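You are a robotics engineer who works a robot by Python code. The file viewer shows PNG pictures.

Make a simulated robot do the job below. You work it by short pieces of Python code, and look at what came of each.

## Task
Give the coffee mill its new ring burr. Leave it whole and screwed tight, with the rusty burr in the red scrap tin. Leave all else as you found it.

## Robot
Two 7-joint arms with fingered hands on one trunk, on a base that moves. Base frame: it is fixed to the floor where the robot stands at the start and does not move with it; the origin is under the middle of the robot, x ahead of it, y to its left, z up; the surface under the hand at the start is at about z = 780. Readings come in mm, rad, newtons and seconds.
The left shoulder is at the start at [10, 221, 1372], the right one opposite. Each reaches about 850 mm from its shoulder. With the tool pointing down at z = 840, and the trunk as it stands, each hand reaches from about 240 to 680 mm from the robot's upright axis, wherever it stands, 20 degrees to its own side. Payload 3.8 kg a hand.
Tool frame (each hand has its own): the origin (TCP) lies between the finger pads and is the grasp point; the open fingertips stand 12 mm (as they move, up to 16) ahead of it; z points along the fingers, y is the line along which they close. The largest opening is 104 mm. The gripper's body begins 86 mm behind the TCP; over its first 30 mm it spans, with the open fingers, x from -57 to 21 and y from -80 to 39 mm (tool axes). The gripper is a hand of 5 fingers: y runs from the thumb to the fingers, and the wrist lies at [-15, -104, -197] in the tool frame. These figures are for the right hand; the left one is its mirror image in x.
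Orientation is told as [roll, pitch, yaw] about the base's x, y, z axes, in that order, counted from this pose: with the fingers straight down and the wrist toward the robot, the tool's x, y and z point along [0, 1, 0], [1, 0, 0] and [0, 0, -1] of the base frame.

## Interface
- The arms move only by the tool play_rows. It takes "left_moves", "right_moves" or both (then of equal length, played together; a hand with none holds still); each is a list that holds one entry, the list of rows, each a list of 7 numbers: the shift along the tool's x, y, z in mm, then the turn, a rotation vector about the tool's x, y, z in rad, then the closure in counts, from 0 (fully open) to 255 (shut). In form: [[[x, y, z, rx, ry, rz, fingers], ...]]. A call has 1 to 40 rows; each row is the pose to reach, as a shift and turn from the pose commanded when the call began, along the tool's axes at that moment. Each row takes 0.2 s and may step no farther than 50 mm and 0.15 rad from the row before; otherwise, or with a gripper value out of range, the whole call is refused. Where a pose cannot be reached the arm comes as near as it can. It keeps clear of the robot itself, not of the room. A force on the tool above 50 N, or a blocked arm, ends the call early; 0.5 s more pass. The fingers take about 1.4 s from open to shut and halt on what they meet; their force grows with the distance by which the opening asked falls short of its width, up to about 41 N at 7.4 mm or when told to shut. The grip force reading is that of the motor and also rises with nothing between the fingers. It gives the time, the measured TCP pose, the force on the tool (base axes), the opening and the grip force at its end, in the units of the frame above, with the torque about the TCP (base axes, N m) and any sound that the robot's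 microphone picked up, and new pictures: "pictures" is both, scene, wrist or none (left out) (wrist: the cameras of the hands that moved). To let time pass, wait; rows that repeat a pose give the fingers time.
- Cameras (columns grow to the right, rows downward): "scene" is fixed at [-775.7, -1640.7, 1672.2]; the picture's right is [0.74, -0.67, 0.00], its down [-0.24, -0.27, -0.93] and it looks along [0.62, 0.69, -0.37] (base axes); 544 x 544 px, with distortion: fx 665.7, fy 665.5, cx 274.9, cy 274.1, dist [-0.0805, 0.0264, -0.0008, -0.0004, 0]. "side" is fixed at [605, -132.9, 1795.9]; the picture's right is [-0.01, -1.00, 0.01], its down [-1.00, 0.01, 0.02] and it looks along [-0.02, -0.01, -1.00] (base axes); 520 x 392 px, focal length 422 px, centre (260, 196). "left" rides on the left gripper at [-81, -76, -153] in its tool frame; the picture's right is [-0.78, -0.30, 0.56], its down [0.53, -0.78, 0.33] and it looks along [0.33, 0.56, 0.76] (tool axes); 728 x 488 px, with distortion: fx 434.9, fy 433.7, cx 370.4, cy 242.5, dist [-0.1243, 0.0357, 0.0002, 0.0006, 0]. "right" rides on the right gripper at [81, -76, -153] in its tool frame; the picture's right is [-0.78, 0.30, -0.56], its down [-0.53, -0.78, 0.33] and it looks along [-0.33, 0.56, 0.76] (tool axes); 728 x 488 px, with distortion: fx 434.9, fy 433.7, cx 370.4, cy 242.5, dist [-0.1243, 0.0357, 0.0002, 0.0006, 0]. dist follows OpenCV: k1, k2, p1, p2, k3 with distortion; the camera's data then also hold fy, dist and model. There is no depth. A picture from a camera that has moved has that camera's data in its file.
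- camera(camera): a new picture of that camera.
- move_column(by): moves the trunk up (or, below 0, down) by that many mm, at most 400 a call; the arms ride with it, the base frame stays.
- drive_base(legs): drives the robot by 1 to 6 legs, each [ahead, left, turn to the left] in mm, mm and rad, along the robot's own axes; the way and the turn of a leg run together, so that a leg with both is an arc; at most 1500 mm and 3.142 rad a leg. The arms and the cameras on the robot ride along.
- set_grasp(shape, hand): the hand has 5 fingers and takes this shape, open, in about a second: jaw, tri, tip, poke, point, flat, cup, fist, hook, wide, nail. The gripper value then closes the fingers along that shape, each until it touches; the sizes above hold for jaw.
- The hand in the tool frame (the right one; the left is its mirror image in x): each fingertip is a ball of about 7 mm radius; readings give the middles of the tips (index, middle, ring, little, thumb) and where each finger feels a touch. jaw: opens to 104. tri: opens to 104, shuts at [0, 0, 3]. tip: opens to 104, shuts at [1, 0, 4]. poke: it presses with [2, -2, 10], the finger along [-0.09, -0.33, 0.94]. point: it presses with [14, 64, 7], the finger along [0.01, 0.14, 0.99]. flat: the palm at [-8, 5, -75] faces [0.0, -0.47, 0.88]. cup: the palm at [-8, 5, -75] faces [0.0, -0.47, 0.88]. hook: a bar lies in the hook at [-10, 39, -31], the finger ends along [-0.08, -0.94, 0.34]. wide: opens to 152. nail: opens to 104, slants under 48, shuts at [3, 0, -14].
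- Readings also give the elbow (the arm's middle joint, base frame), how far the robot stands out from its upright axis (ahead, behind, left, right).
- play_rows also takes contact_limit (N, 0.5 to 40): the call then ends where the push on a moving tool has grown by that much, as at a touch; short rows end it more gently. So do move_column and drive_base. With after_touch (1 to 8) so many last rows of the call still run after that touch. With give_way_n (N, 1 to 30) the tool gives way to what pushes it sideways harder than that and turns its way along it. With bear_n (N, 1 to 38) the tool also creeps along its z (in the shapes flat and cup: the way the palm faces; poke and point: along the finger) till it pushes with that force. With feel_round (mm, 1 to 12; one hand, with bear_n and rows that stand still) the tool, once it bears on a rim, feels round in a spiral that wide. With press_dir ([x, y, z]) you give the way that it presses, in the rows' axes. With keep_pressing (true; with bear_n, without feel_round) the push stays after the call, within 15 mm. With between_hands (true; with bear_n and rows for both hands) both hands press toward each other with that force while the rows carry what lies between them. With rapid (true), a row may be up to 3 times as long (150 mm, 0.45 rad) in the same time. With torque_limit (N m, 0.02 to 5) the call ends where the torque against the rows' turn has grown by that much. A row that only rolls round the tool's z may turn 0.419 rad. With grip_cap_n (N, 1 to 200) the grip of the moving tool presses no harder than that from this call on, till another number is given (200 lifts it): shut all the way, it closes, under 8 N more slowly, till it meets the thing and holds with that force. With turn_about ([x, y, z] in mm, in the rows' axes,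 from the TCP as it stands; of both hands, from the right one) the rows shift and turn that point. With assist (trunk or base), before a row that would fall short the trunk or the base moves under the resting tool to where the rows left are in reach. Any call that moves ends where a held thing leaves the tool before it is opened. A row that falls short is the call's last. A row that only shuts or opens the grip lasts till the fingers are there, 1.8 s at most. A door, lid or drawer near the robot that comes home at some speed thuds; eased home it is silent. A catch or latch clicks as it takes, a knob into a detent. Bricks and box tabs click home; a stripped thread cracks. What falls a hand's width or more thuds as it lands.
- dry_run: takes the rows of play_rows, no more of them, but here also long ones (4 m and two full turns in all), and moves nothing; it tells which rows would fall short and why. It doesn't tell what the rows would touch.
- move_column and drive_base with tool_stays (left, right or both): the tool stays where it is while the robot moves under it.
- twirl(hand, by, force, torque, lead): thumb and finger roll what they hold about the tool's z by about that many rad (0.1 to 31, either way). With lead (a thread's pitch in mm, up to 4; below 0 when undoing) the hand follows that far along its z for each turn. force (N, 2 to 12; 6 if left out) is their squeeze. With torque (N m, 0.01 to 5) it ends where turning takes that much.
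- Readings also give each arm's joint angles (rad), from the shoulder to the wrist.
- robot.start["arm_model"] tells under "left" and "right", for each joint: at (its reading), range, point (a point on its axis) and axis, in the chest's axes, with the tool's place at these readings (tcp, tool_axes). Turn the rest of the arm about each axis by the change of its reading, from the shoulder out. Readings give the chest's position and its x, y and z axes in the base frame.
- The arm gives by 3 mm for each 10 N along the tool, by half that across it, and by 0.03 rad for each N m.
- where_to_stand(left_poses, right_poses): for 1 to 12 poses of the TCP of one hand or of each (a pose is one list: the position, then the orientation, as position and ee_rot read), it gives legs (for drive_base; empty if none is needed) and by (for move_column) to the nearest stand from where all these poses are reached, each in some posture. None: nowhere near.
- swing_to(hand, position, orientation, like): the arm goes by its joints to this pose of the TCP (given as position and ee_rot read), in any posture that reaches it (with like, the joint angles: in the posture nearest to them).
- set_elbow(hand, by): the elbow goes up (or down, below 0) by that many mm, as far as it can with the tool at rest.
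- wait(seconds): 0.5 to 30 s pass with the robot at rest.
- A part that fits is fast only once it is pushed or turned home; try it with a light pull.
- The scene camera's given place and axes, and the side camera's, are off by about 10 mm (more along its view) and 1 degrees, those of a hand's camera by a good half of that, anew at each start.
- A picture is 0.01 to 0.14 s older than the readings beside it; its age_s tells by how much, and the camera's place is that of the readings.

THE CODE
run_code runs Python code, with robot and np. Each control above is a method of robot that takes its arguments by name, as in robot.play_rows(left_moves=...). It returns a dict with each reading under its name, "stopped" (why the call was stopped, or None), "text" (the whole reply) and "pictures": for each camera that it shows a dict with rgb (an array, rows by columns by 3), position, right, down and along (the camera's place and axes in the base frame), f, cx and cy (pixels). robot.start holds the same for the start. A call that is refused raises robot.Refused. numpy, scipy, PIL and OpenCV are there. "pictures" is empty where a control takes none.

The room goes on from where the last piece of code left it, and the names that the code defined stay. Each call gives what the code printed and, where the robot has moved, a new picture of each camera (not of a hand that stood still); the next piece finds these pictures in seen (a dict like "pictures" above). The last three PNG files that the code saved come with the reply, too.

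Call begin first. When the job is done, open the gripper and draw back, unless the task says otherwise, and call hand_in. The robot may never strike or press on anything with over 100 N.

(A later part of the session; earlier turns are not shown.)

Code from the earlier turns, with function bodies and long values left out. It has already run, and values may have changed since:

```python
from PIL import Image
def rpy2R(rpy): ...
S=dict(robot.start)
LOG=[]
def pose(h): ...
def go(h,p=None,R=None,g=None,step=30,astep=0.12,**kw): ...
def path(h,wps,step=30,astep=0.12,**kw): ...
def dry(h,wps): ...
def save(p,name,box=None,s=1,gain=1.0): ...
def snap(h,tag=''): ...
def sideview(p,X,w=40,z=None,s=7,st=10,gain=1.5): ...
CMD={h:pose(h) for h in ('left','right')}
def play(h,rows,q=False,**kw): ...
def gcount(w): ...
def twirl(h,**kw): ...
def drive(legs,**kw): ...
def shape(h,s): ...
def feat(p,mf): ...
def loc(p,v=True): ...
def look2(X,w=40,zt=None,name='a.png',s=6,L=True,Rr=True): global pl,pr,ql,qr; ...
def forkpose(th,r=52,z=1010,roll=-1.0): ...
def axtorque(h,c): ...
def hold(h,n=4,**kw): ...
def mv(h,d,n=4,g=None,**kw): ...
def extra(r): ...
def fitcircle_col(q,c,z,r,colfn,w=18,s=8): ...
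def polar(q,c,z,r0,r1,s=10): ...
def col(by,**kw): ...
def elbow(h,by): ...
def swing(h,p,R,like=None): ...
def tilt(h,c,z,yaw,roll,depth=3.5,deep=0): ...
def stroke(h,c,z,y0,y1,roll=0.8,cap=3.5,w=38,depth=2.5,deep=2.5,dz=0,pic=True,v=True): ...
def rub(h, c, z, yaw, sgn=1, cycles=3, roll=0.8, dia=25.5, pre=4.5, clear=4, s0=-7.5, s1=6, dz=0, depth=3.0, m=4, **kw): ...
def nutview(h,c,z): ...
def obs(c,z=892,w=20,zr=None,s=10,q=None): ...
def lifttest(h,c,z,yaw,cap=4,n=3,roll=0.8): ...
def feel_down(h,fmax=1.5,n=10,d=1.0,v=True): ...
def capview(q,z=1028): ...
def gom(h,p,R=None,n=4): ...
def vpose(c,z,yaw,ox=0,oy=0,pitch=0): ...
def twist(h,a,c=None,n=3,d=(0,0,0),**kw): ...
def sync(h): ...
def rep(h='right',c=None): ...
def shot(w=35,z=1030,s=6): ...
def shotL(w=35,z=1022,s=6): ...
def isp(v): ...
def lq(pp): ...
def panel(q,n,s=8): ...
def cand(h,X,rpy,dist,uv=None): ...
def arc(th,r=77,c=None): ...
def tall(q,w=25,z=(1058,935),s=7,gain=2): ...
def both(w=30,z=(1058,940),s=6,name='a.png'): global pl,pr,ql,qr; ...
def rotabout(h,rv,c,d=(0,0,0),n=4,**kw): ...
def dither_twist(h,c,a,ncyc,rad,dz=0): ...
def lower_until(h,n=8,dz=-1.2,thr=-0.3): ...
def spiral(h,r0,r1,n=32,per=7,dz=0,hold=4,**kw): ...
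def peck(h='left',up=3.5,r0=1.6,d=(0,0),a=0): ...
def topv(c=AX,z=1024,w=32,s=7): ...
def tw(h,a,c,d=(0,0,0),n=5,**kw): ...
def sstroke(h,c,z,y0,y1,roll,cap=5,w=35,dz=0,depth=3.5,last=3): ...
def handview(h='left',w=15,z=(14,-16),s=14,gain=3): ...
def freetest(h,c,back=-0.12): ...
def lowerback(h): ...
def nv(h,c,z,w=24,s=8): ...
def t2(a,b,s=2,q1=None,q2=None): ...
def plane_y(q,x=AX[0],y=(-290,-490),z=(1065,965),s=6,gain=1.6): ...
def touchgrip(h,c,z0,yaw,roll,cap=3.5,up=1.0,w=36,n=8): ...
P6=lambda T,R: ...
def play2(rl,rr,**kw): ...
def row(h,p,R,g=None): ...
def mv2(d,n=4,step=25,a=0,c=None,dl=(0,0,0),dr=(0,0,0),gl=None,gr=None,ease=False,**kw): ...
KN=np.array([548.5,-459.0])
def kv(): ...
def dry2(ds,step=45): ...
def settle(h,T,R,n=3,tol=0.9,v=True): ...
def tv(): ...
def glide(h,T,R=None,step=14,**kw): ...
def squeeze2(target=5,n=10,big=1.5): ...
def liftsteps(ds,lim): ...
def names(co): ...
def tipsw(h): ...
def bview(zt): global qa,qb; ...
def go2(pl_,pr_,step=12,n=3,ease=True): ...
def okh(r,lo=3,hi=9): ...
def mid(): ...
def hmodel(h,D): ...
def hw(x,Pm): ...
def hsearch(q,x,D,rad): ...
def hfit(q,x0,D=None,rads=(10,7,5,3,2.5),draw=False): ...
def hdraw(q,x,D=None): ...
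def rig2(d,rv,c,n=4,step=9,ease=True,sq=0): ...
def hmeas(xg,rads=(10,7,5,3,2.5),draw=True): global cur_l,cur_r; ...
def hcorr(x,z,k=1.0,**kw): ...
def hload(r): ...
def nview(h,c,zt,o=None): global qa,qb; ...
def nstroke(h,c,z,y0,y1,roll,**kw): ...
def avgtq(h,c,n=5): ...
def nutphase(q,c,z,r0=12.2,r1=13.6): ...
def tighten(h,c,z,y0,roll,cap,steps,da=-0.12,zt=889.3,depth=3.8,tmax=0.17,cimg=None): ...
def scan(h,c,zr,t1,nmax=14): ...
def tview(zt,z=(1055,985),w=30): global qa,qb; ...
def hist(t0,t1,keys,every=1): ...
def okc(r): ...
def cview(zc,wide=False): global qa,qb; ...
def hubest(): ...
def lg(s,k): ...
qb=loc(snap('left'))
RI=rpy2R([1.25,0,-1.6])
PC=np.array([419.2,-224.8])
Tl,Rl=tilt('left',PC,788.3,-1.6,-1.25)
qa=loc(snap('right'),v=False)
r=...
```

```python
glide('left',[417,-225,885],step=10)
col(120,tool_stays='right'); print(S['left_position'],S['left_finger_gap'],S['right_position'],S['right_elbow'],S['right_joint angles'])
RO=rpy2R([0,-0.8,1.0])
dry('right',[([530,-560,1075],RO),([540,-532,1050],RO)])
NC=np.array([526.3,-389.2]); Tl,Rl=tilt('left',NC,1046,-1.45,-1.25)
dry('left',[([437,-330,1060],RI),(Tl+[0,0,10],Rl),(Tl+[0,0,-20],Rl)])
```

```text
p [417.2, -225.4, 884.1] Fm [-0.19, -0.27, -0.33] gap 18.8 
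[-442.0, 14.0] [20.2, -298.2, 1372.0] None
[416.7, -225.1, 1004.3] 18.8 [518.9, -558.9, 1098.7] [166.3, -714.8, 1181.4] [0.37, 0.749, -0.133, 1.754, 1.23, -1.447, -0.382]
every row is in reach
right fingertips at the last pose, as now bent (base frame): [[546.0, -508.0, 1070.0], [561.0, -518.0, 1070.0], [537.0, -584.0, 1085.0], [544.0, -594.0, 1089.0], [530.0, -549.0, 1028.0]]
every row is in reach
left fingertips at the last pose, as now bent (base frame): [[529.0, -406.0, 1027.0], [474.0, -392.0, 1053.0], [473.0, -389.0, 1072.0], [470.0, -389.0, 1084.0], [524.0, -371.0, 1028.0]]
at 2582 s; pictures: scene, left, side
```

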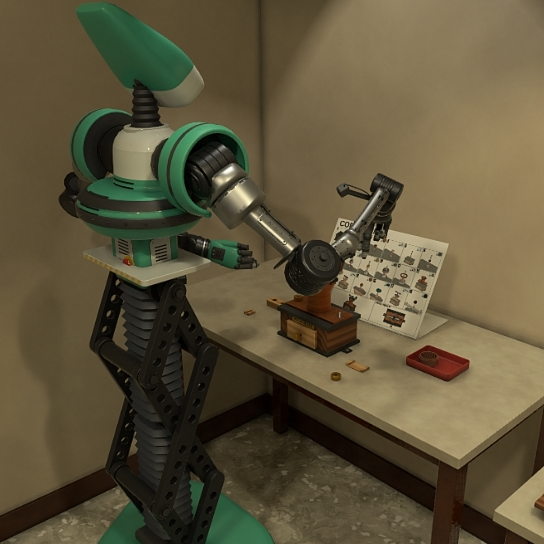

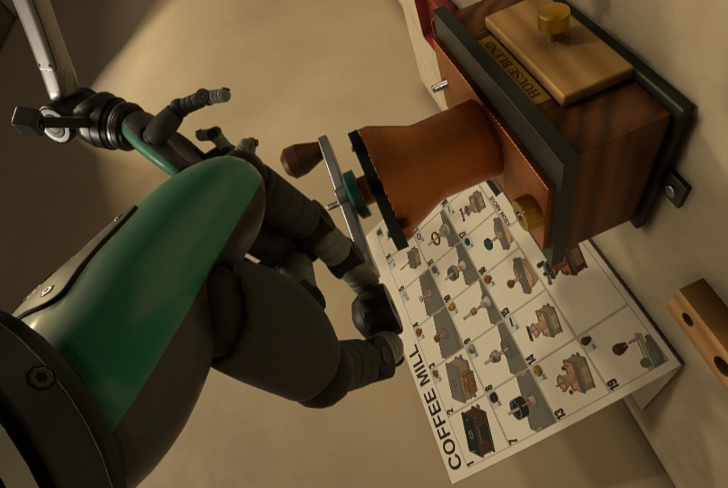

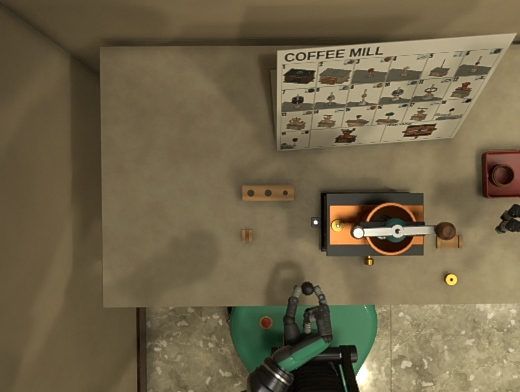

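```python
glide('right',[530,-560,1075],RO,step=12); glide('right',[540,-535,1050],RO,step=10)
glide('left',[437,-330,1062],RI,step=12)
Tl,Rl=tilt('left',NC,1046,-1.38,-1.25)
glide('left',Tl+[0,0,8],Rl,step=10); settle('left',Tl+[0,0,-4],Rl)
def kview(z=(1060,1000),w=25):
    global qa,qb
    qa=loc(snap('right'),v=False); qb=loc(snap('left'),v=False); Xc=[NC[0],NC[1],1025]
    Image.fromarray(np.hstack([sideview(q,Xc,w,z=z,s=14,st=5,gain=2.0) for q in (qb,qa)])).save('/tmp/a.png')
kview()
```

```text
p [531.8, -560.8, 1075.7] Fm [0.37, 0.17, -0.17] gap 43.5 
  p [540.2, -535.0, 1050.8] Fm [-0.16, 0.2, -0.11] gap 43.5 
  p [438.2, -330.1, 1062.6] Fm [0.03, -0.26, -0.08] gap 18.8 
  p [523.3, -389.5, 1055.5] Fm [0.16, -0.16, -0.22] gap 18.8 
t=2592.4 left p=[523.5, -389.7, 1042.5] rot=[1.247, 0.001, -1.382] F=[-0.1, -0.6, 0.1] M=[-0.02, 0.0, 0.0] gap=18.8 gf=3.4 stop=None
at 2592 s; pictures: scene, right, left, side, a.png
```

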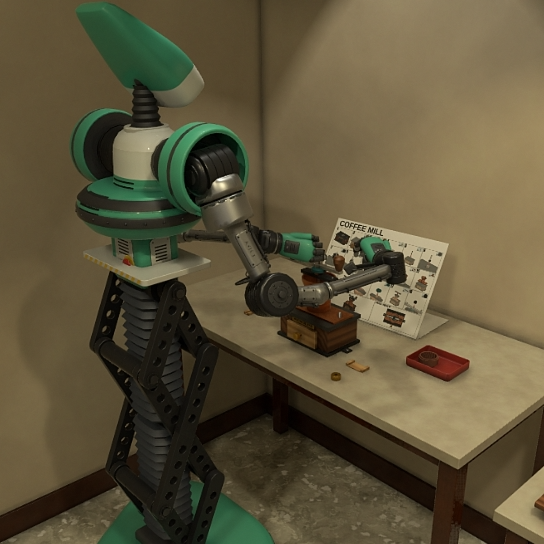

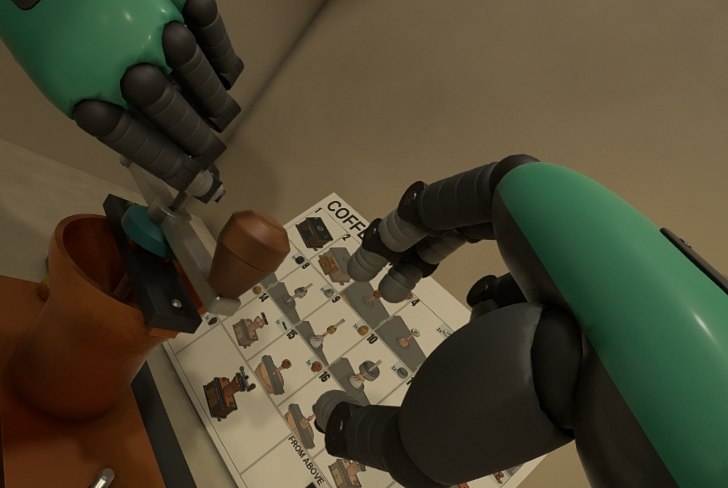

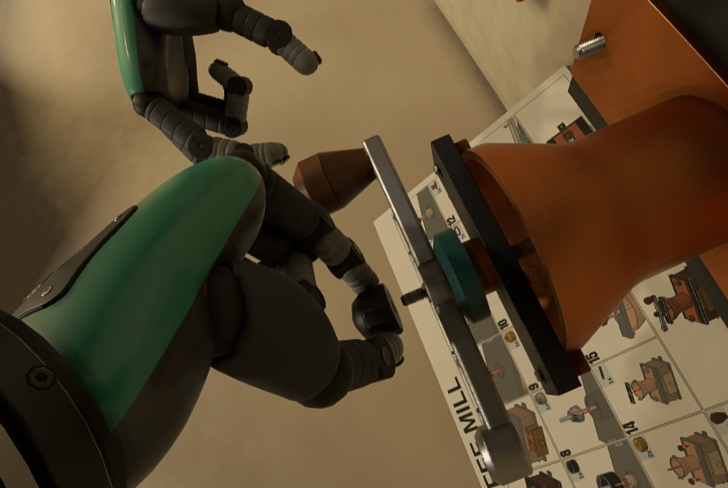

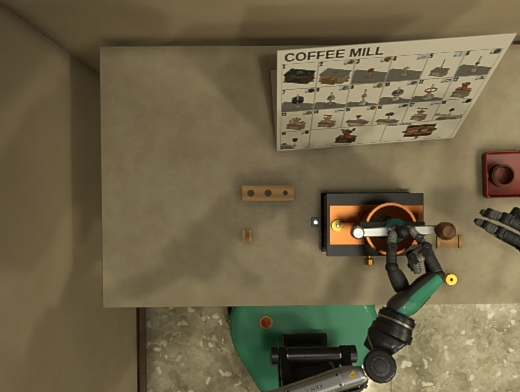

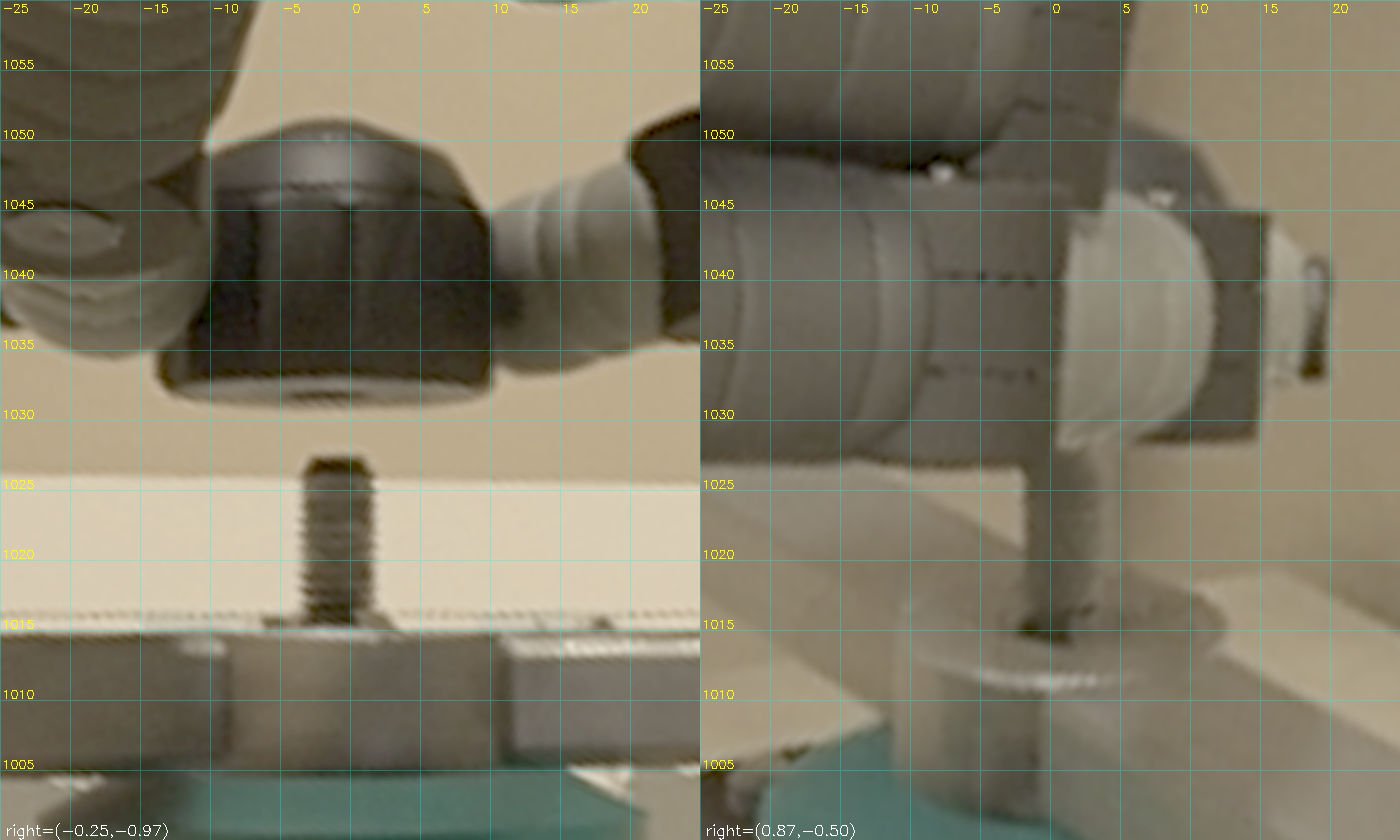

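```python
import inspect
mv('left',[-2.0,-0.2,-1.5])
kview()
```

```text
d [-2.  -0.2 -1.5] p [523.1, -389.9, 1042.1] Fm [-0.17, 0.32, -0.03] M [0.01, -0.01, 0.01] gap 18.8 3.6
at 2593 s; pictures: scene, side, a.png
```

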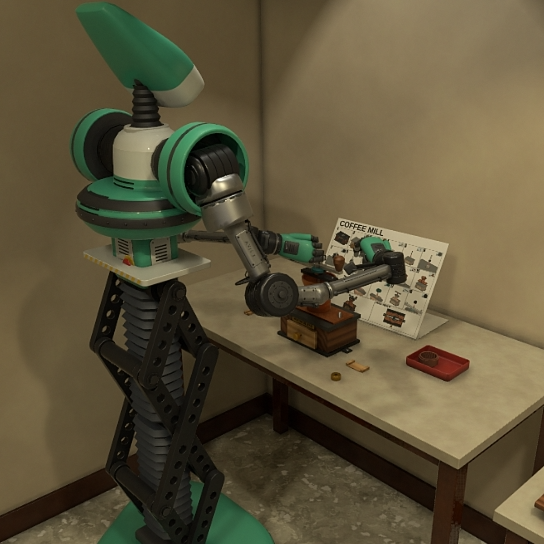

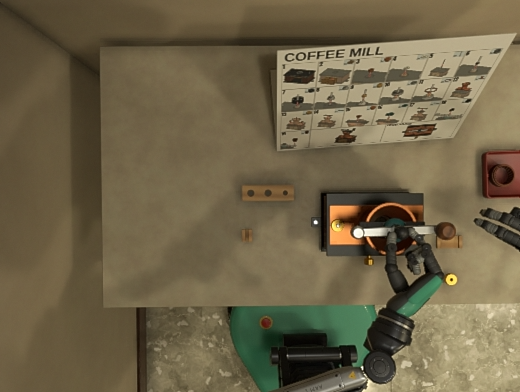

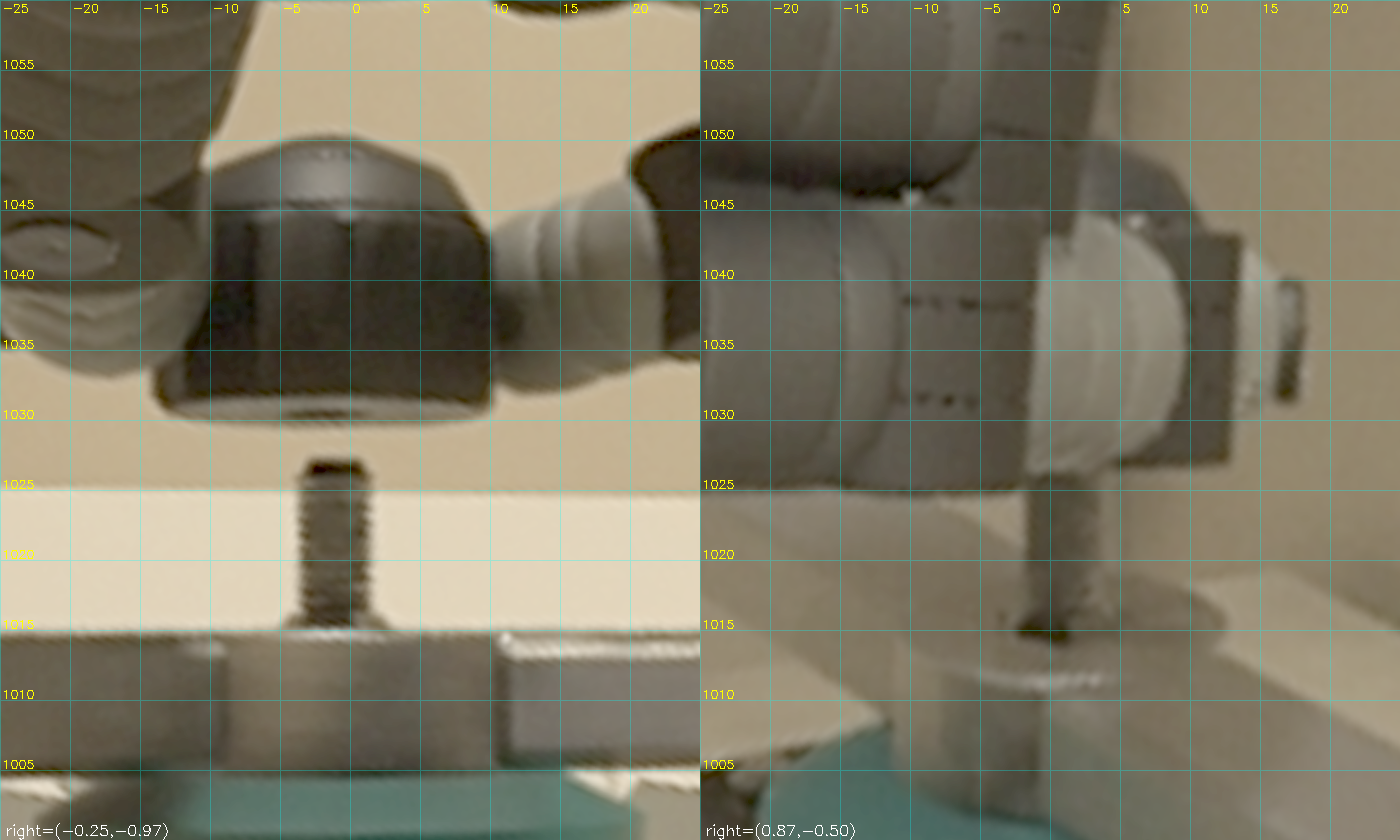

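```python
mv('left',[-0.5,-0.3,-1.2])
for i in range(5):
    r=mv('left',[0,0,-1.2])
    if np.linalg.norm(r.get('left_mean force'))>1.3: break
kview()
```

```text
d [-0.5 -0.3 -1.2] p [521.3, -391.2, 1040.2] Fm [-0.13, -0.21, -0.31] M [-0.01, -0.01, 0.01] gap 18.8 3.3 
  d [ 0.   0.  -1.2] p [522.1, -389.7, 1039.7] Fm [-0.6, 0.33, 0.26] M [0.03, -0.02, 0.06] gap 18.8 3.5 
  d [ 0.   0.  -1.2] p [522.0, -390.1, 1039.2] Fm [0.07, -0.03, -0.09] M [0.02, 0.0, -0.02] gap 18.8 3.3 
  d [ 0.   0.  -1.2] p [521.8, -390.5, 1037.8] Fm [0.26, 0.03, 0.05] M [-0.01, 0.02, 0.0] gap 18.8 3.2 
  d [ 0.   0.  -1.2] p [521.0, -391.0, 1036.4] Fm [0.01, -0.48, 0.03] M [0.0, 0.02, -0.01] gap 18.8 3.7 
  d [ 0.   0.  -1.2] p [521.7, -390.5, 1035.6] Fm [0.01, -0.19, 0.31] M [0.0, -0.02, -0.03] gap 18.8 3.2
at 2599 s; pictures: scene, left, side, a.png
```

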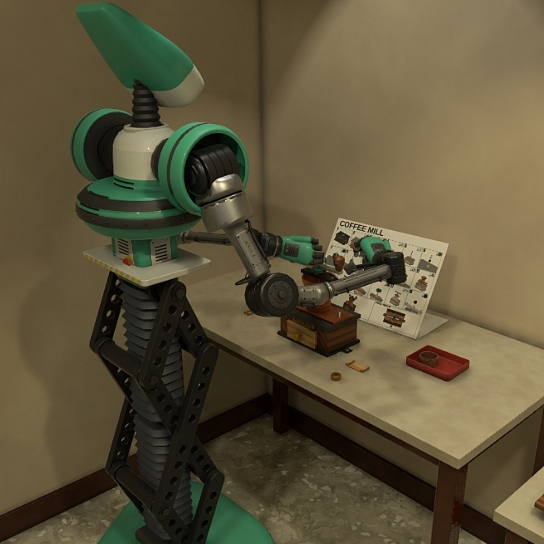

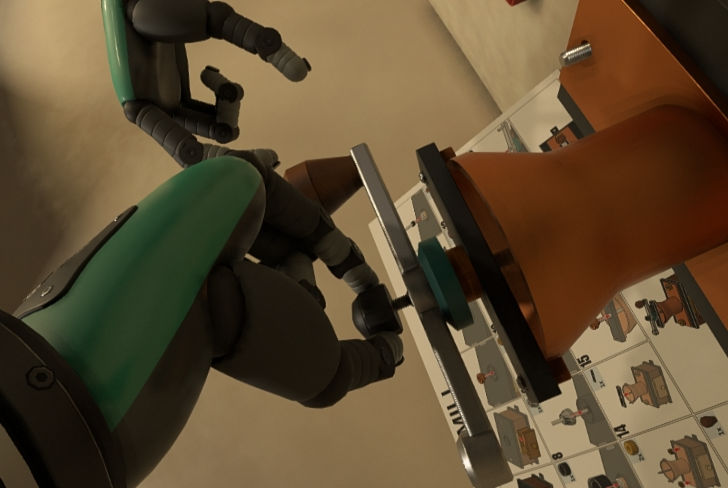

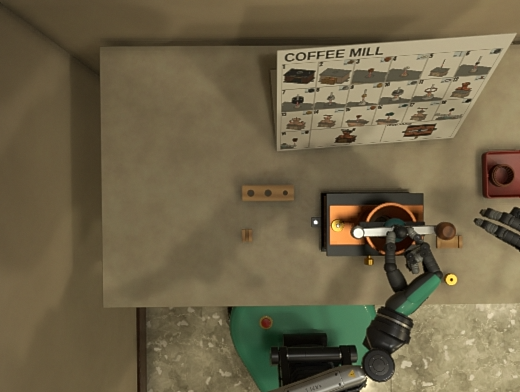

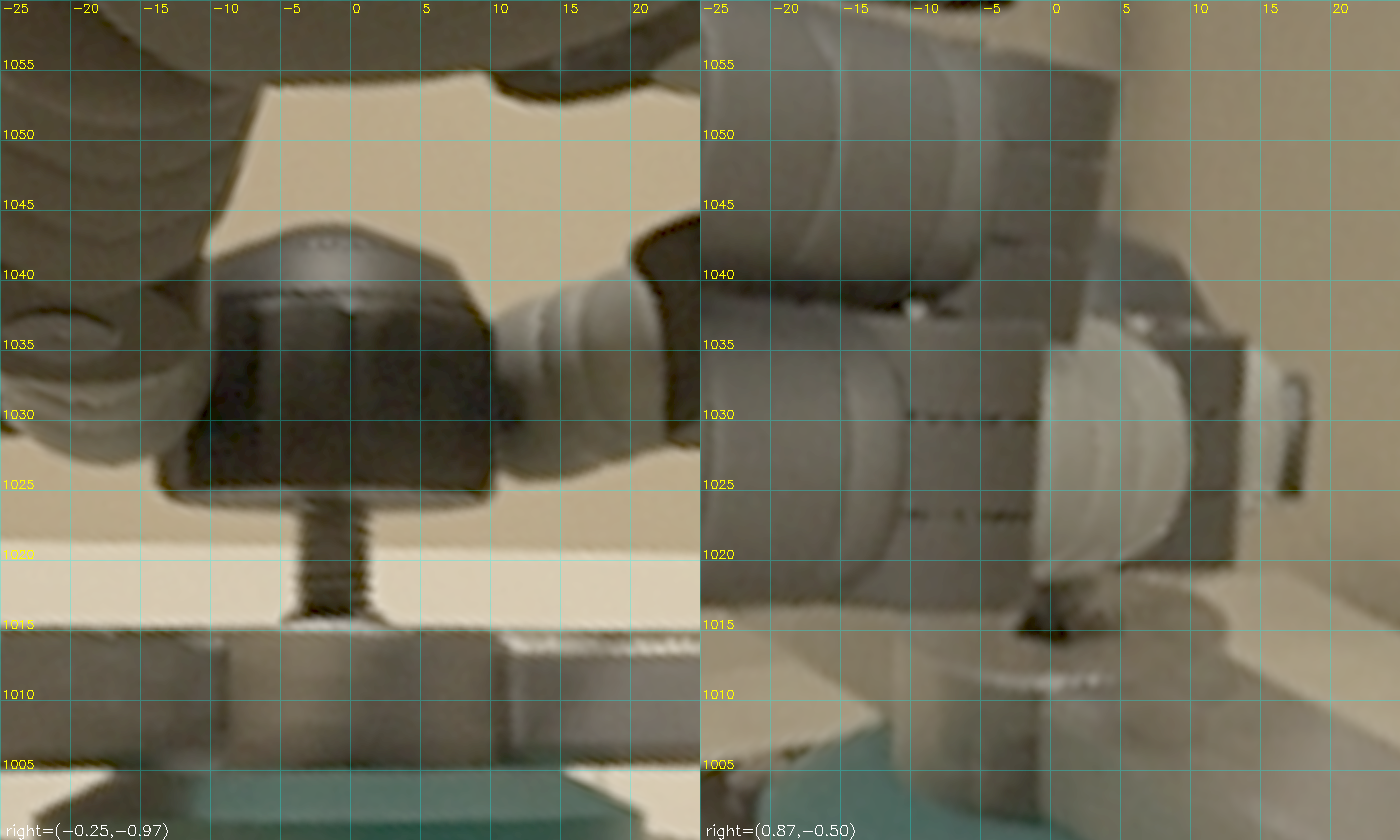

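```python
for i in range(7):
    r=mv('left',[0,0,-1.1])
    if r.get('left_mean force')[2]>0.8 or np.linalg.norm(r.get('left_mean force'))>1.8: break
kview()
```

```text
d [ 0.   0.  -1.1] p [523.1, -390.8, 1034.6] Fm [-0.27, 0.17, 0.3] M [0.01, -0.01, 0.0] gap 18.8 3.0 
  d [ 0.   0.  -1.1] p [522.6, -390.7, 1033.3] Fm [-0.27, 0.09, -0.21] M [0.01, 0.01, -0.02] gap 18.8 3.1 
  d [ 0.   0.  -1.1] p [522.1, -390.5, 1032.9] Fm [-0.02, -0.24, 0.23] M [0.03, 0.0, 0.02] gap 18.7 2.8 
  d [ 0.   0.  -1.1] p [520.5, -391.3, 1030.6] Fm [0.11, -0.04, -0.67] M [-0.01, -0.01, 0.05] gap 17.1 3.4 
  d [ 0.   0.  -1.1] p [520.8, -391.3, 1030.3] Fm [0.09, 0.52, -0.05] M [0.02, 0.01, -0.06] gap 18.7 3.3 
  d [ 0.   0.  -1.1] p [523.0, -389.8, 1030.0] Fm [-0.15, 0.51, 1.66] M [0.0, 0.0, 0.02] gap 19.2 3.1
at 2604 s; pictures: scene, left, side, a.png
```

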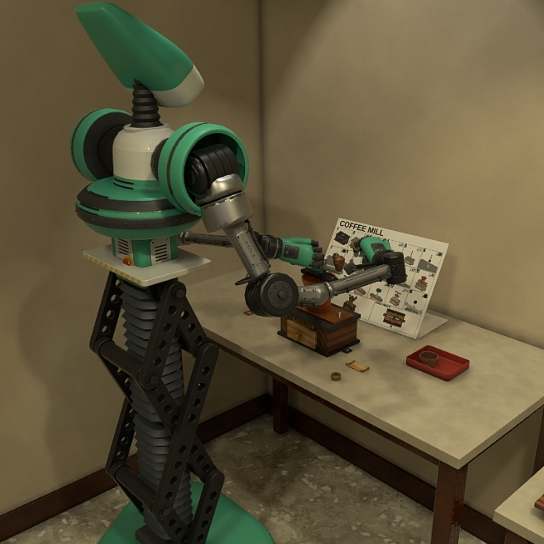

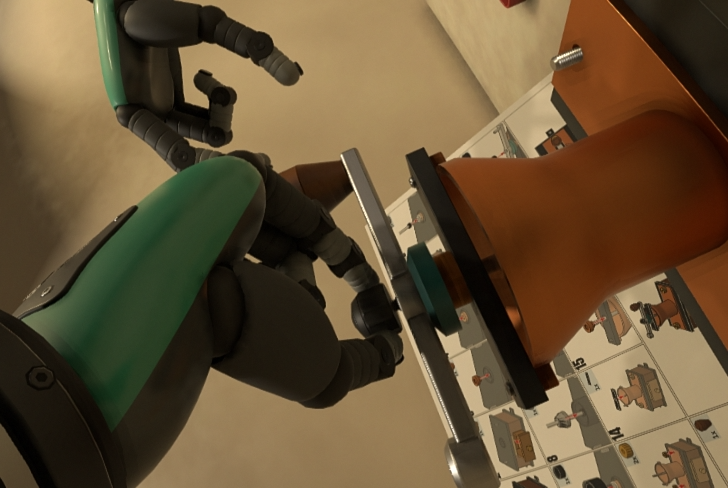

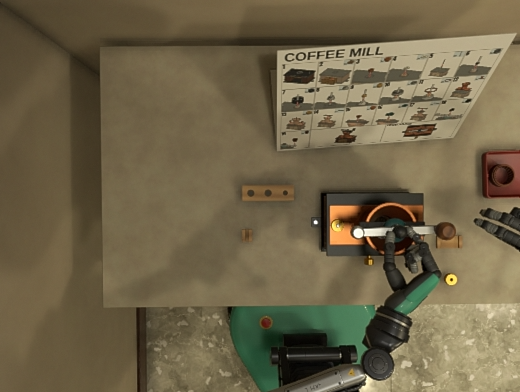

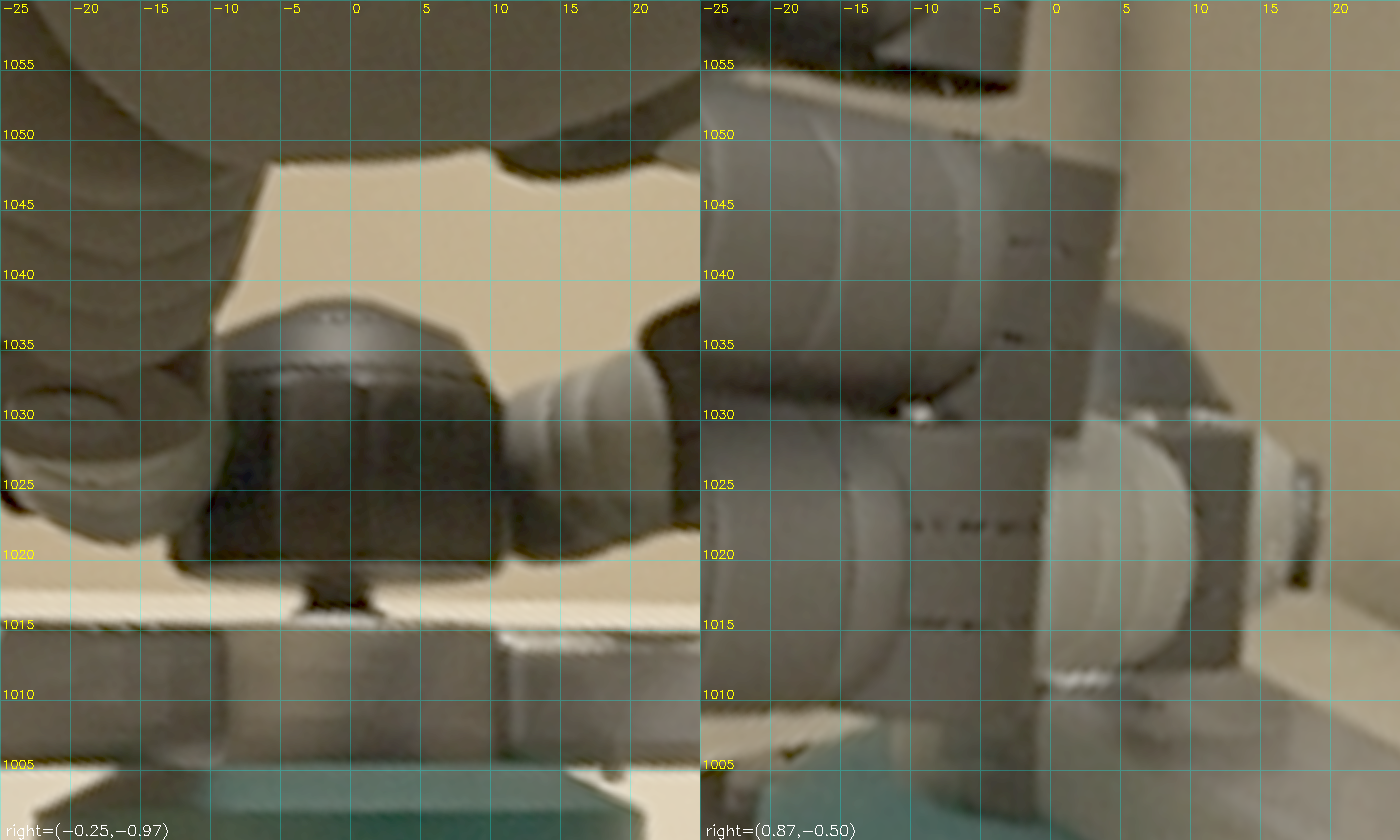

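```python
print(NC, tipsw('left')[[0,4]].round(1).tolist(), S['left_joint angles'])
for i in range(5):
    r=tw('left',-0.17,NC,d=(0,0,-0.05),n=3)
    print('    ',S['left_position'],S['left_joint angles'][4:])
    if np.linalg.norm(r.get('left_mean force'))>4 or S['left_finger_gap']<14: break
kview()
```

```text
[ 526.3 -389.2] [[529.9, -405.5, 1027.5], [522.1, -371.3, 1030.0]] [0.452, 0.291, -1.223, 1.731, -0.628, -0.78, -0.141]
yaw -1.55 z 1030.2 tz 0.011 Fm [0.3, -0.19, 1.67] oth [0.12, 0.19, 0.06] gap 19.3 3.7 [[-0.6, 12.2, 3.5], [-0.6, -11.5, 3.2]] 
     [520.7, -389.5, 1030.2] [-0.51, -0.604, -0.182]
yaw -1.72 z 1030.8 tz 0.032 Fm [-0.28, -0.42, 1.26] oth [-0.3, 0.2, -0.18] gap 18.9 3.6 [[-1.9, 12.7, 3.3], [0.2, -12.7, 2.7]] 
     [520.6, -388.6, 1030.8] [-0.386, -0.407, -0.216]
yaw -1.89 z 1029.3 tz 0.024 Fm [-0.83, 0.03, 2.44] oth [-0.01, 0.04, -0.16] gap 19.1 3.3 [[-1.4, 13.7, 4.1], [0.7, -11.6, 2.7]] 
     [521.8, -387.6, 1029.3] [-0.286, -0.199, -0.234]
yaw -2.06 z 1029.2 tz 0.034 Fm [-0.28, -0.77, 0.85] oth [-0.02, 0.31, 0.24] gap 18.9 3.6 [[-0.8, 12.4, 4.3], [-0.1, -10.8, 3.2]] 
     [521.4, -386.9, 1029.2] [-0.216, 0.019, -0.215]
yaw -2.23 z 1029.0 tz 0.050 Fm [-0.41, -0.51, 1.36] oth [-0.11, 0.2, -0.28] gap 18.9 3.8 [[-0.8, 12.6, 3.3], [-0.3, -10.8, 3.7]] 
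     [522.5, -385.7, 1029.0] [-0.209, 0.262, -0.183]
at 2609 s; pictures: scene, left, side, a.png
```

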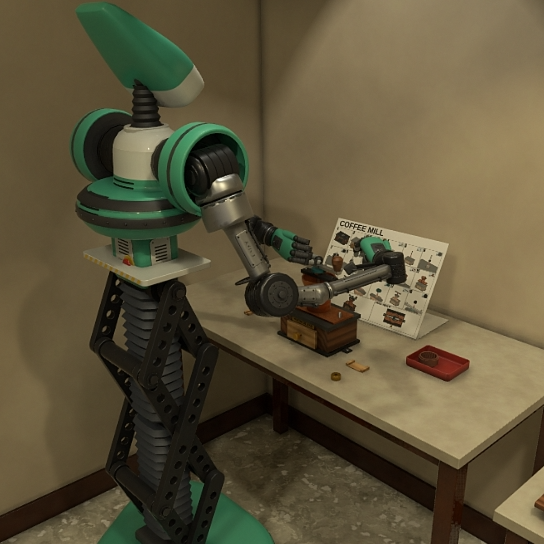

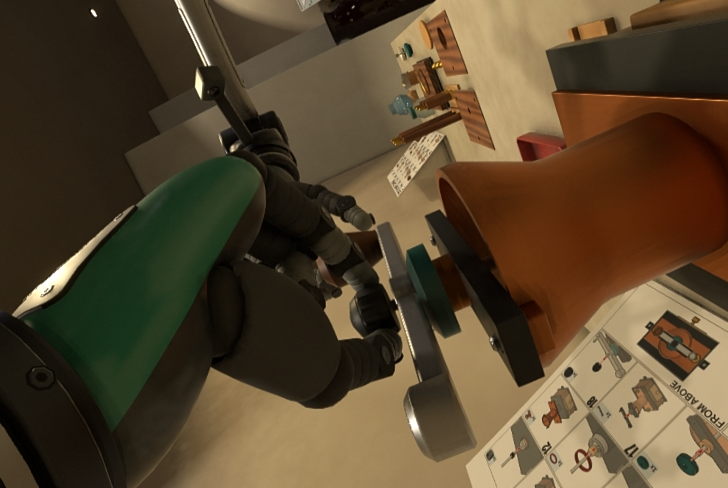

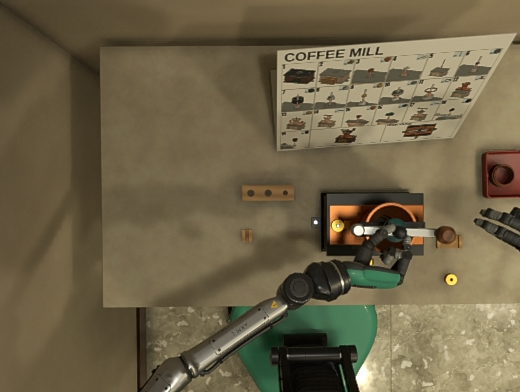

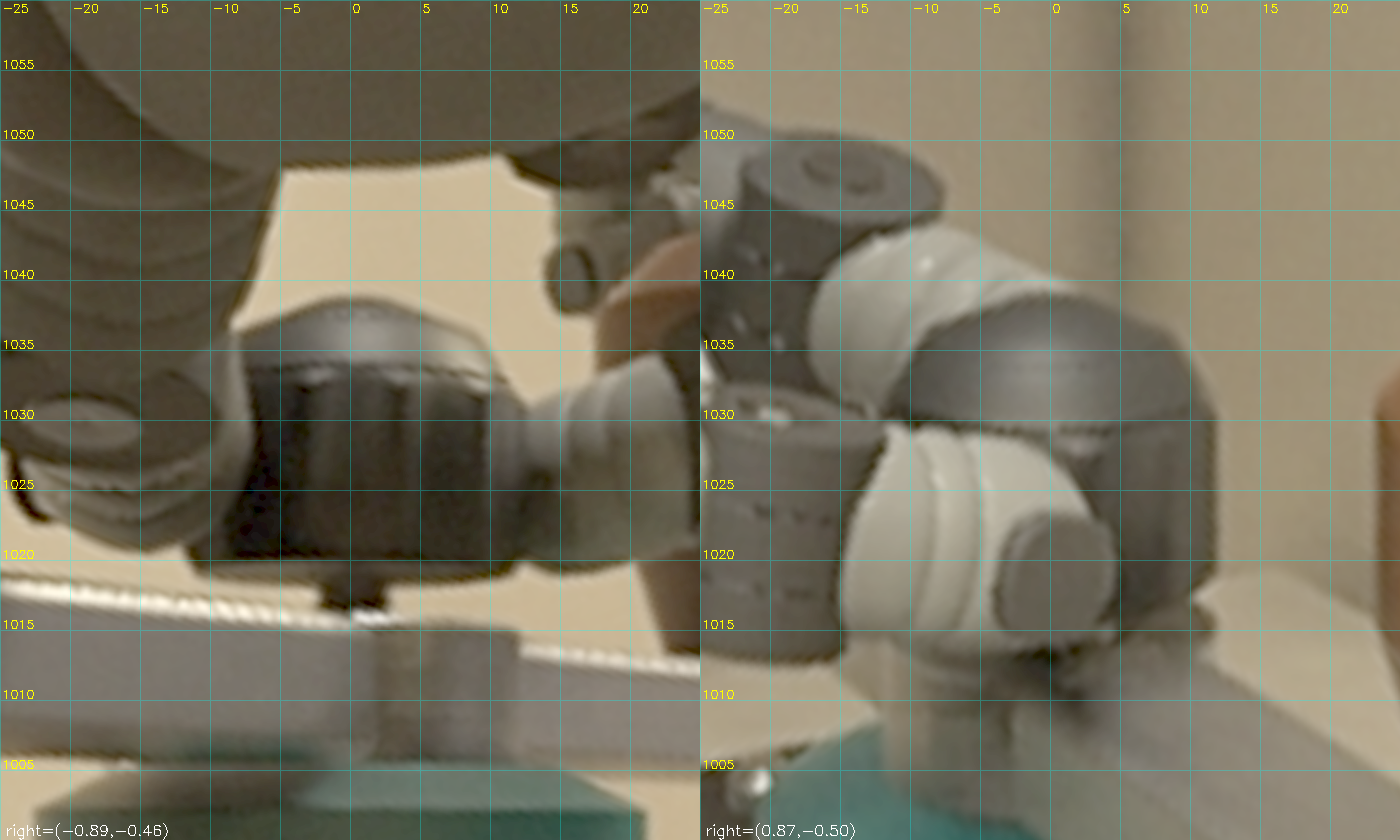

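```python
play('left',[[0,0,0,0,0,0,gcount(35)]]*2)
qs=loc(snap('side'),v=False) if False else None
qa=loc(snap('right'))
Image.fromarray(qa['rgb']).save('/tmp/b.png')
print(KN)
```

```text
t=2610.7 left p=[522.7, -385.5, 1029.3] rot=[1.254, 0.001, -2.228] F=[1.6, -0.4, 0.3] M=[-0.03, 0.01, -0.02] gap=37.4 gf=0.1 stop=None
right n 2489 E [-0.48  0.16  0.26] rot [-1.66  1.57 -1.76] tcp [ 540.68 -535.36 1050.64]
[ 548.5 -459. ]
at 2611 s; pictures: scene, left, side, b.png
```

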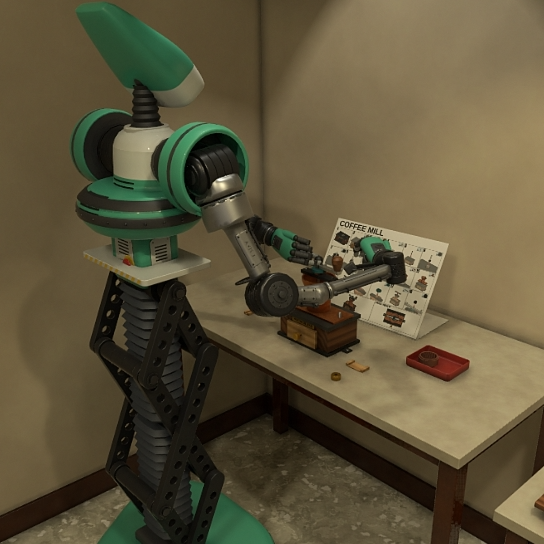

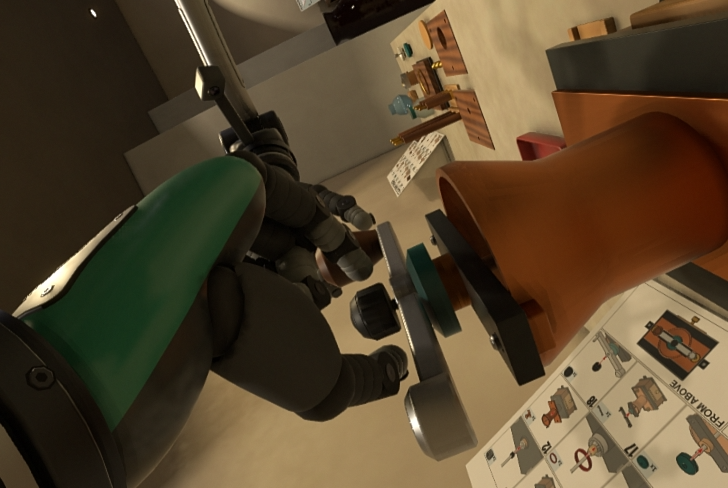

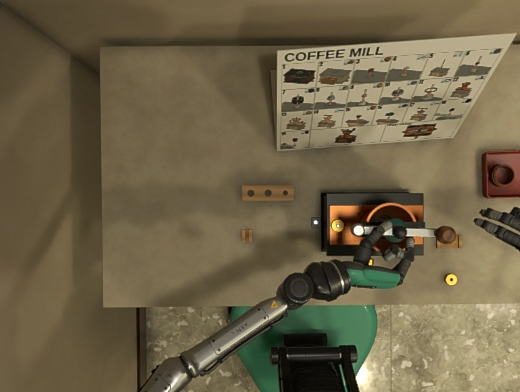

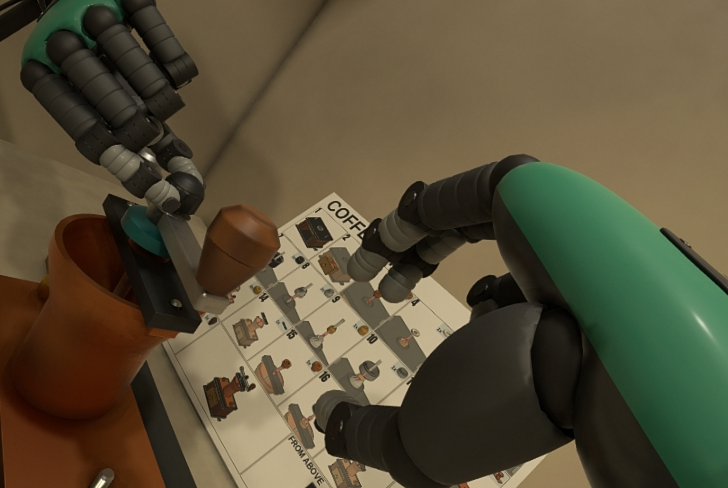

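```python
Image.fromarray(sideview(qa,[522,-464,1030],35,z=(1070,995),s=10,st=5,gain=1.6)).save('/tmp/a.png')
print(len(LOG), type(LOG[0]))
ts=[(l['time_s'],l['right_position'],l['right_ee_rot'],l['right_finger_gap'],l['left_position'],l['left_ee_rot'],l['left_finger_gap']) for l in LOG if isinstance(l,dict) and 'right_position' in l and abs(l['right_position'][2]-1043)<12 and np.hypot(l['right_position'][0]-535,l['right_position'][1]+460)<30]
print(len(ts))
for t in ts[:6]+ts[6:-4:12]+ts[-4:]: print(t)
```

```text
2235 <class 'str'>
0
at 2611 s; pictures: a.png
```

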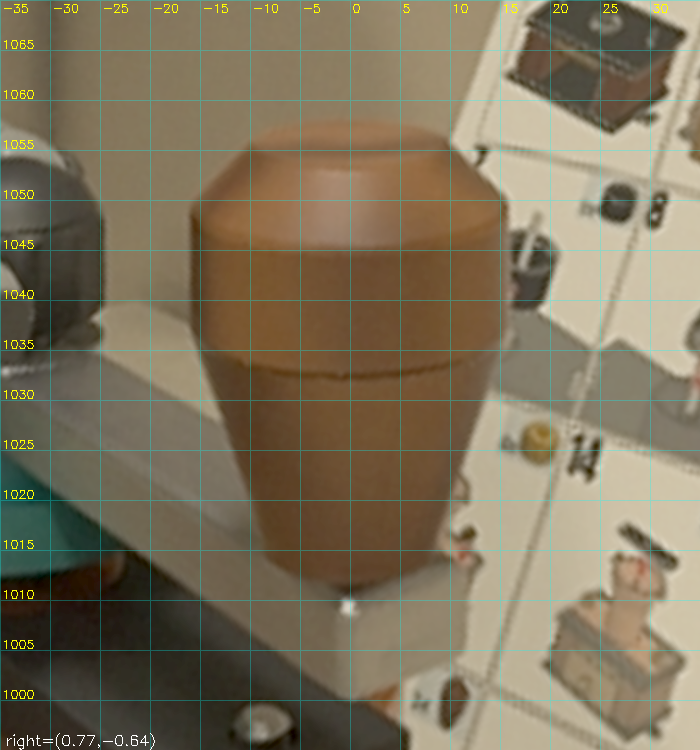

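```python
ts=[]
for s in LOG:
    try:
        p=lg(s,'right_position')
        if abs(p[2]-1043)<12 and np.hypot(p[0]-535,p[1]+460)<30:
            ts.append([lg(s,k) for k in ('time_s','right_position','right_ee_rot','right_finger_gap','right_joint angles','left_position','left_ee_rot','left_finger_gap')])
    except Exception as e: pass
print(len(ts))
for t in ts[:6]+ts[6:-4:12]+ts[-4:]: print(t)
print(S['right_joint angles'], S['right_elbow'] if 'right_elbow' in S else [k for k in S])
```

```text
184
[154.4, [522.6, -463.9, 1049.0], [0.002, 0.002, -0.038], 36.2, [0.375, 0.297, -0.344, 1.81, 0.157, -1.464, 0.433], [491.1, -232.1, 1039.1], [-0.011, -0.943, -0.842], 0.0]
[155.4, [522.5, -464.0, 1049.0], [0.0, 0.002, -0.038], 55.6, [0.377, 0.298, -0.344, 1.81, 0.157, -1.464, 0.431], [491.0, -232.1, 1039.1], [-0.011, -0.943, -0.842], 0.0]
[730.1, [536.0, -466.9, 1045.9], [-0.005, 0.001, 0.074], 58.2, [0.293, 0.443, -0.374, 1.957, 0.288, -1.436, 0.426], [470.7, -235.9, 1082.1], [-1.0, 0.001, -0.036], 47.4]
[731.5, [535.9, -466.9, 1046.0], [-0.005, 0.001, 0.074], 37.4, [0.291, 0.443, -0.374, 1.957, 0.29, -1.436, 0.426], [470.8, -235.9, 1082.1], [-1.0, 0.001, -0.036], 47.4]
[884.6, [525.4, -465.9, 1047.7], [0.394, 0.001, -0.002], 45.5, [0.12, 0.419, -0.129, 1.976, 0.595, -1.269, 0.445], [527.4, -389.9, 1023.0], [1.257, -0.025, -2.18], 37.8]
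[884.9, [525.7, -466.2, 1047.7], [0.396, 0.001, -0.002], 45.5, [0.12, 0.419, -0.129, 1.974, 0.595, -1.269, 0.443], [527.5, -389.9, 1023.0], [1.257, -0.025, -2.18], 37.8]
[886.5, [525.7, -466.3, 1047.8], [0.394, 0.001, -0.002], 32.1, [0.12, 0.419, -0.129, 1.974, 0.595, -1.269, 0.443], [527.5, -389.9, 1022.9], [1.257, -0.025, -2.18], 37.8]
[901.0, [524.1, -466.7, 1047.7], [0.394, 0.001, -0.002], 32.1, [0.122, 0.419, -0.129, 1.976, 0.595, -1.271, 0.445], [522.5, -389.9, 1025.7], [1.245, 0.001, -1.344], 34.8]
[922.5, [524.1, -466.7, 1047.7], [0.394, 0.001, -0.002], 32.0, [0.12, 0.419, -0.129, 1.974, 0.595, -1.269, 0.443], [523.0, -389.0, 1026.6], [1.251, 0.0, -1.334], 37.1]
[945.0, [524.1, -466.7, 1047.7], [0.394, 0.001, -0.002], 31.8, [0.122, 0.419, -0.129, 1.974, 0.595, -1.269, 0.445], [523.1, -390.3, 1026.2], [1.249, 0.002, -1.333], 33.9]
[957.0, [524.5, -466.5, 1047.6], [0.394, 0.001, -0.002], 31.8, [0.122, 0.419, -0.129, 1.976, 0.595, -1.271, 0.445], [523.3, -390.3, 1030.7], [1.251, 0.001, -1.399], 15.9]
[976.6, [524.5, -466.7, 1047.4], [0.394, 0.001, -0.002], 31.8, [0.12, 0.419, -0.129, 1.974, 0.595, -1.269, 0.445], [524.0, -387.3, 1025.2], [1.253, -0.005, -2.295], 32.8]
[999.5, [524.0, -466.7, 1047.8], [0.394, 0.001, -0.002], 31.8, [0.122, 0.419, -0.127, 1.977, 0.595, -1.271, 0.445], [523.1, -386.6, 1027.7], [1.249, 0.004, -2.301], 34.1]
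[1020.6, [524.2, -466.8, 1047.7], [0.394, 0.001, -0.002], 31.8, [0.12, 0.419, -0.127, 1.977, 0.595, -1.271, 0.445], [525.2, -386.8, 1026.6], [1.253, -0.001, -2.298], 36.5]
[1041.1, [524.7, -465.8, 1047.1], [0.394, 0.001, -0.002], 31.8, [0.12, 0.419, -0.127, 1.976, 0.595, -1.269, 0.445], [522.5, -389.7, 1029.1], [1.247, 0.004, -1.448], 17.6]
[1059.9, [524.7, -467.9, 1047.3], [0.394, 0.001, -0.002], 31.8, [0.12, 0.419, -0.127, 1.977, 0.595, -1.271, 0.445], [524.8, -386.1, 1028.9], [1.255, 0.0, -2.301], 36.7]
[1455.2, [546.2, -460.2, 1044.7], [0.2, 0.001, 0.151], 46.2, [0.48, 0.71, -0.476, 1.946, 0.74, -1.299, 0.559], [500.2, -266.8, 1048.6], [-0.8, -0.001, -0.005], 39.3]
[1470.4, [546.8, -457.8, 1044.3], [0.2, 0.001, 0.152], 19.8, [0.482, 0.709, -0.478, 1.946, 0.737, -1.3, 0.56], [507.8, -314.8, 1034.2], [-0.699, -0.002, 0.278], 0.3]
[1483.2, [526.2, -460.9, 1041.9], [0.203, -0.002, -0.118], 47.0, [0.398, 0.693, -0.475, 2.084, 0.504, -1.417, 0.881], [508.1, -281.3, 1071.3], [-0.699, -0.001, 0.274], 95.4]
[1499.8, [527.3, -463.0, 1041.1], [0.147, 0.003, 0.797], 21.5, [0.559, 0.754, -0.483, 1.791, 1.213, -1.3, -0.208], [525.0, -341.7, 1013.6], [-0.101, 0.002, 0.039], 6.9]
[2530.1, [538.0, -463.4, 1043.1], [0.148, -0.004, 0.874], 21.8, [0.55, 0.609, -0.363, 1.709, 1.161, -1.435, -0.354], [520.7, -343.7, 1016.0], [-0.101, 0.0, 0.122], 12.1]
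[2534.6, [533.1, -464.3, 1039.5], [0.148, -0.001, 0.804], 21.9, [0.504, 0.623, -0.351, 1.763, 1.119, -1.408, -0.274], [525.0, -343.3, 1011.1], [-0.1, -0.001, 0.055], 13.3]
[2535.6, [528.2, -464.3, 1039.0], [0.15, 0.001, 0.735], 21.8, [0.466, 0.637, -0.339, 1.819, 1.075, -1.391, -0.188], [527.8, -343.1, 1011.7], [-0.099, 0.0, -0.017], 10.5]
[2537.8, [528.5, -464.6, 1038.9], [0.15, 0.001, 0.735], 43.5, [0.468, 0.637, -0.339, 1.819, 1.077, -1.391, -0.188], [528.0, -343.1, 1011.7], [-0.099, 0.002, -0.017], 28.8]
[2538.6, [526.5, -464.9, 1051.2], [0.15, 0.001, 0.735], 43.5, [0.485, 0.641, -0.333, 1.829, 1.086, -1.414, -0.175], [527.5, -342.9, 1022.3], [-0.099, 0.002, -0.017], 28.8]
[0.113, 0.401, 0.206, 1.468, 1.77, -1.243, -1.426] [116.3, -639.8, 1113.1]
at 2611 s; pictures: none, as the robot has not moved
```

```python
KB=np.array([522.0,-464.0])
T_,R_=tilt('right',KB,1045,0,0.4); print(T_)
w=[(np.array([535,-530,1095.]),RO),(T_+[0,-25,50],R_),(T_+[0,0,40],R_)]
dry('right',w)
path('right',w,astep=0.1)
play('right',[[0,0,0,0,0,0,gcount(50)]]*2); print(S['right_joint angles'],S['right_elbow'])
```

```text
[ 522.   -465.36 1048.22]
every row is in reach
right fingertips at the last pose, as now bent (base frame): [[552.0, -456.0, 1089.0], [552.0, -473.0, 1082.0], [515.0, -510.0, 1130.0], [514.0, -523.0, 1132.0], [492.0, -465.0, 1086.0]]
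t=2614.3 right p=[522.1, -465.8, 1088.6] rot=[0.402, -0.003, 0.0] F=[0.3, -0.6, -0.5] M=[0.01, 0.01, -0.02] gap=43.5 gf=0.2 stop=None
t=2615.1 right p=[521.8, -467.1, 1087.4] rot=[0.402, -0.003, 0.002] F=[0.3, 0.0, 0.4] M=[-0.04, -0.01, 0.0] gap=49.0 gf=0.1 stop=None
[0.18, 0.456, -0.12, 2.044, 0.637, -1.368, 0.503] [135.9, -644.0, 1114.8]
at 2615 s; pictures: scene, right, side
```

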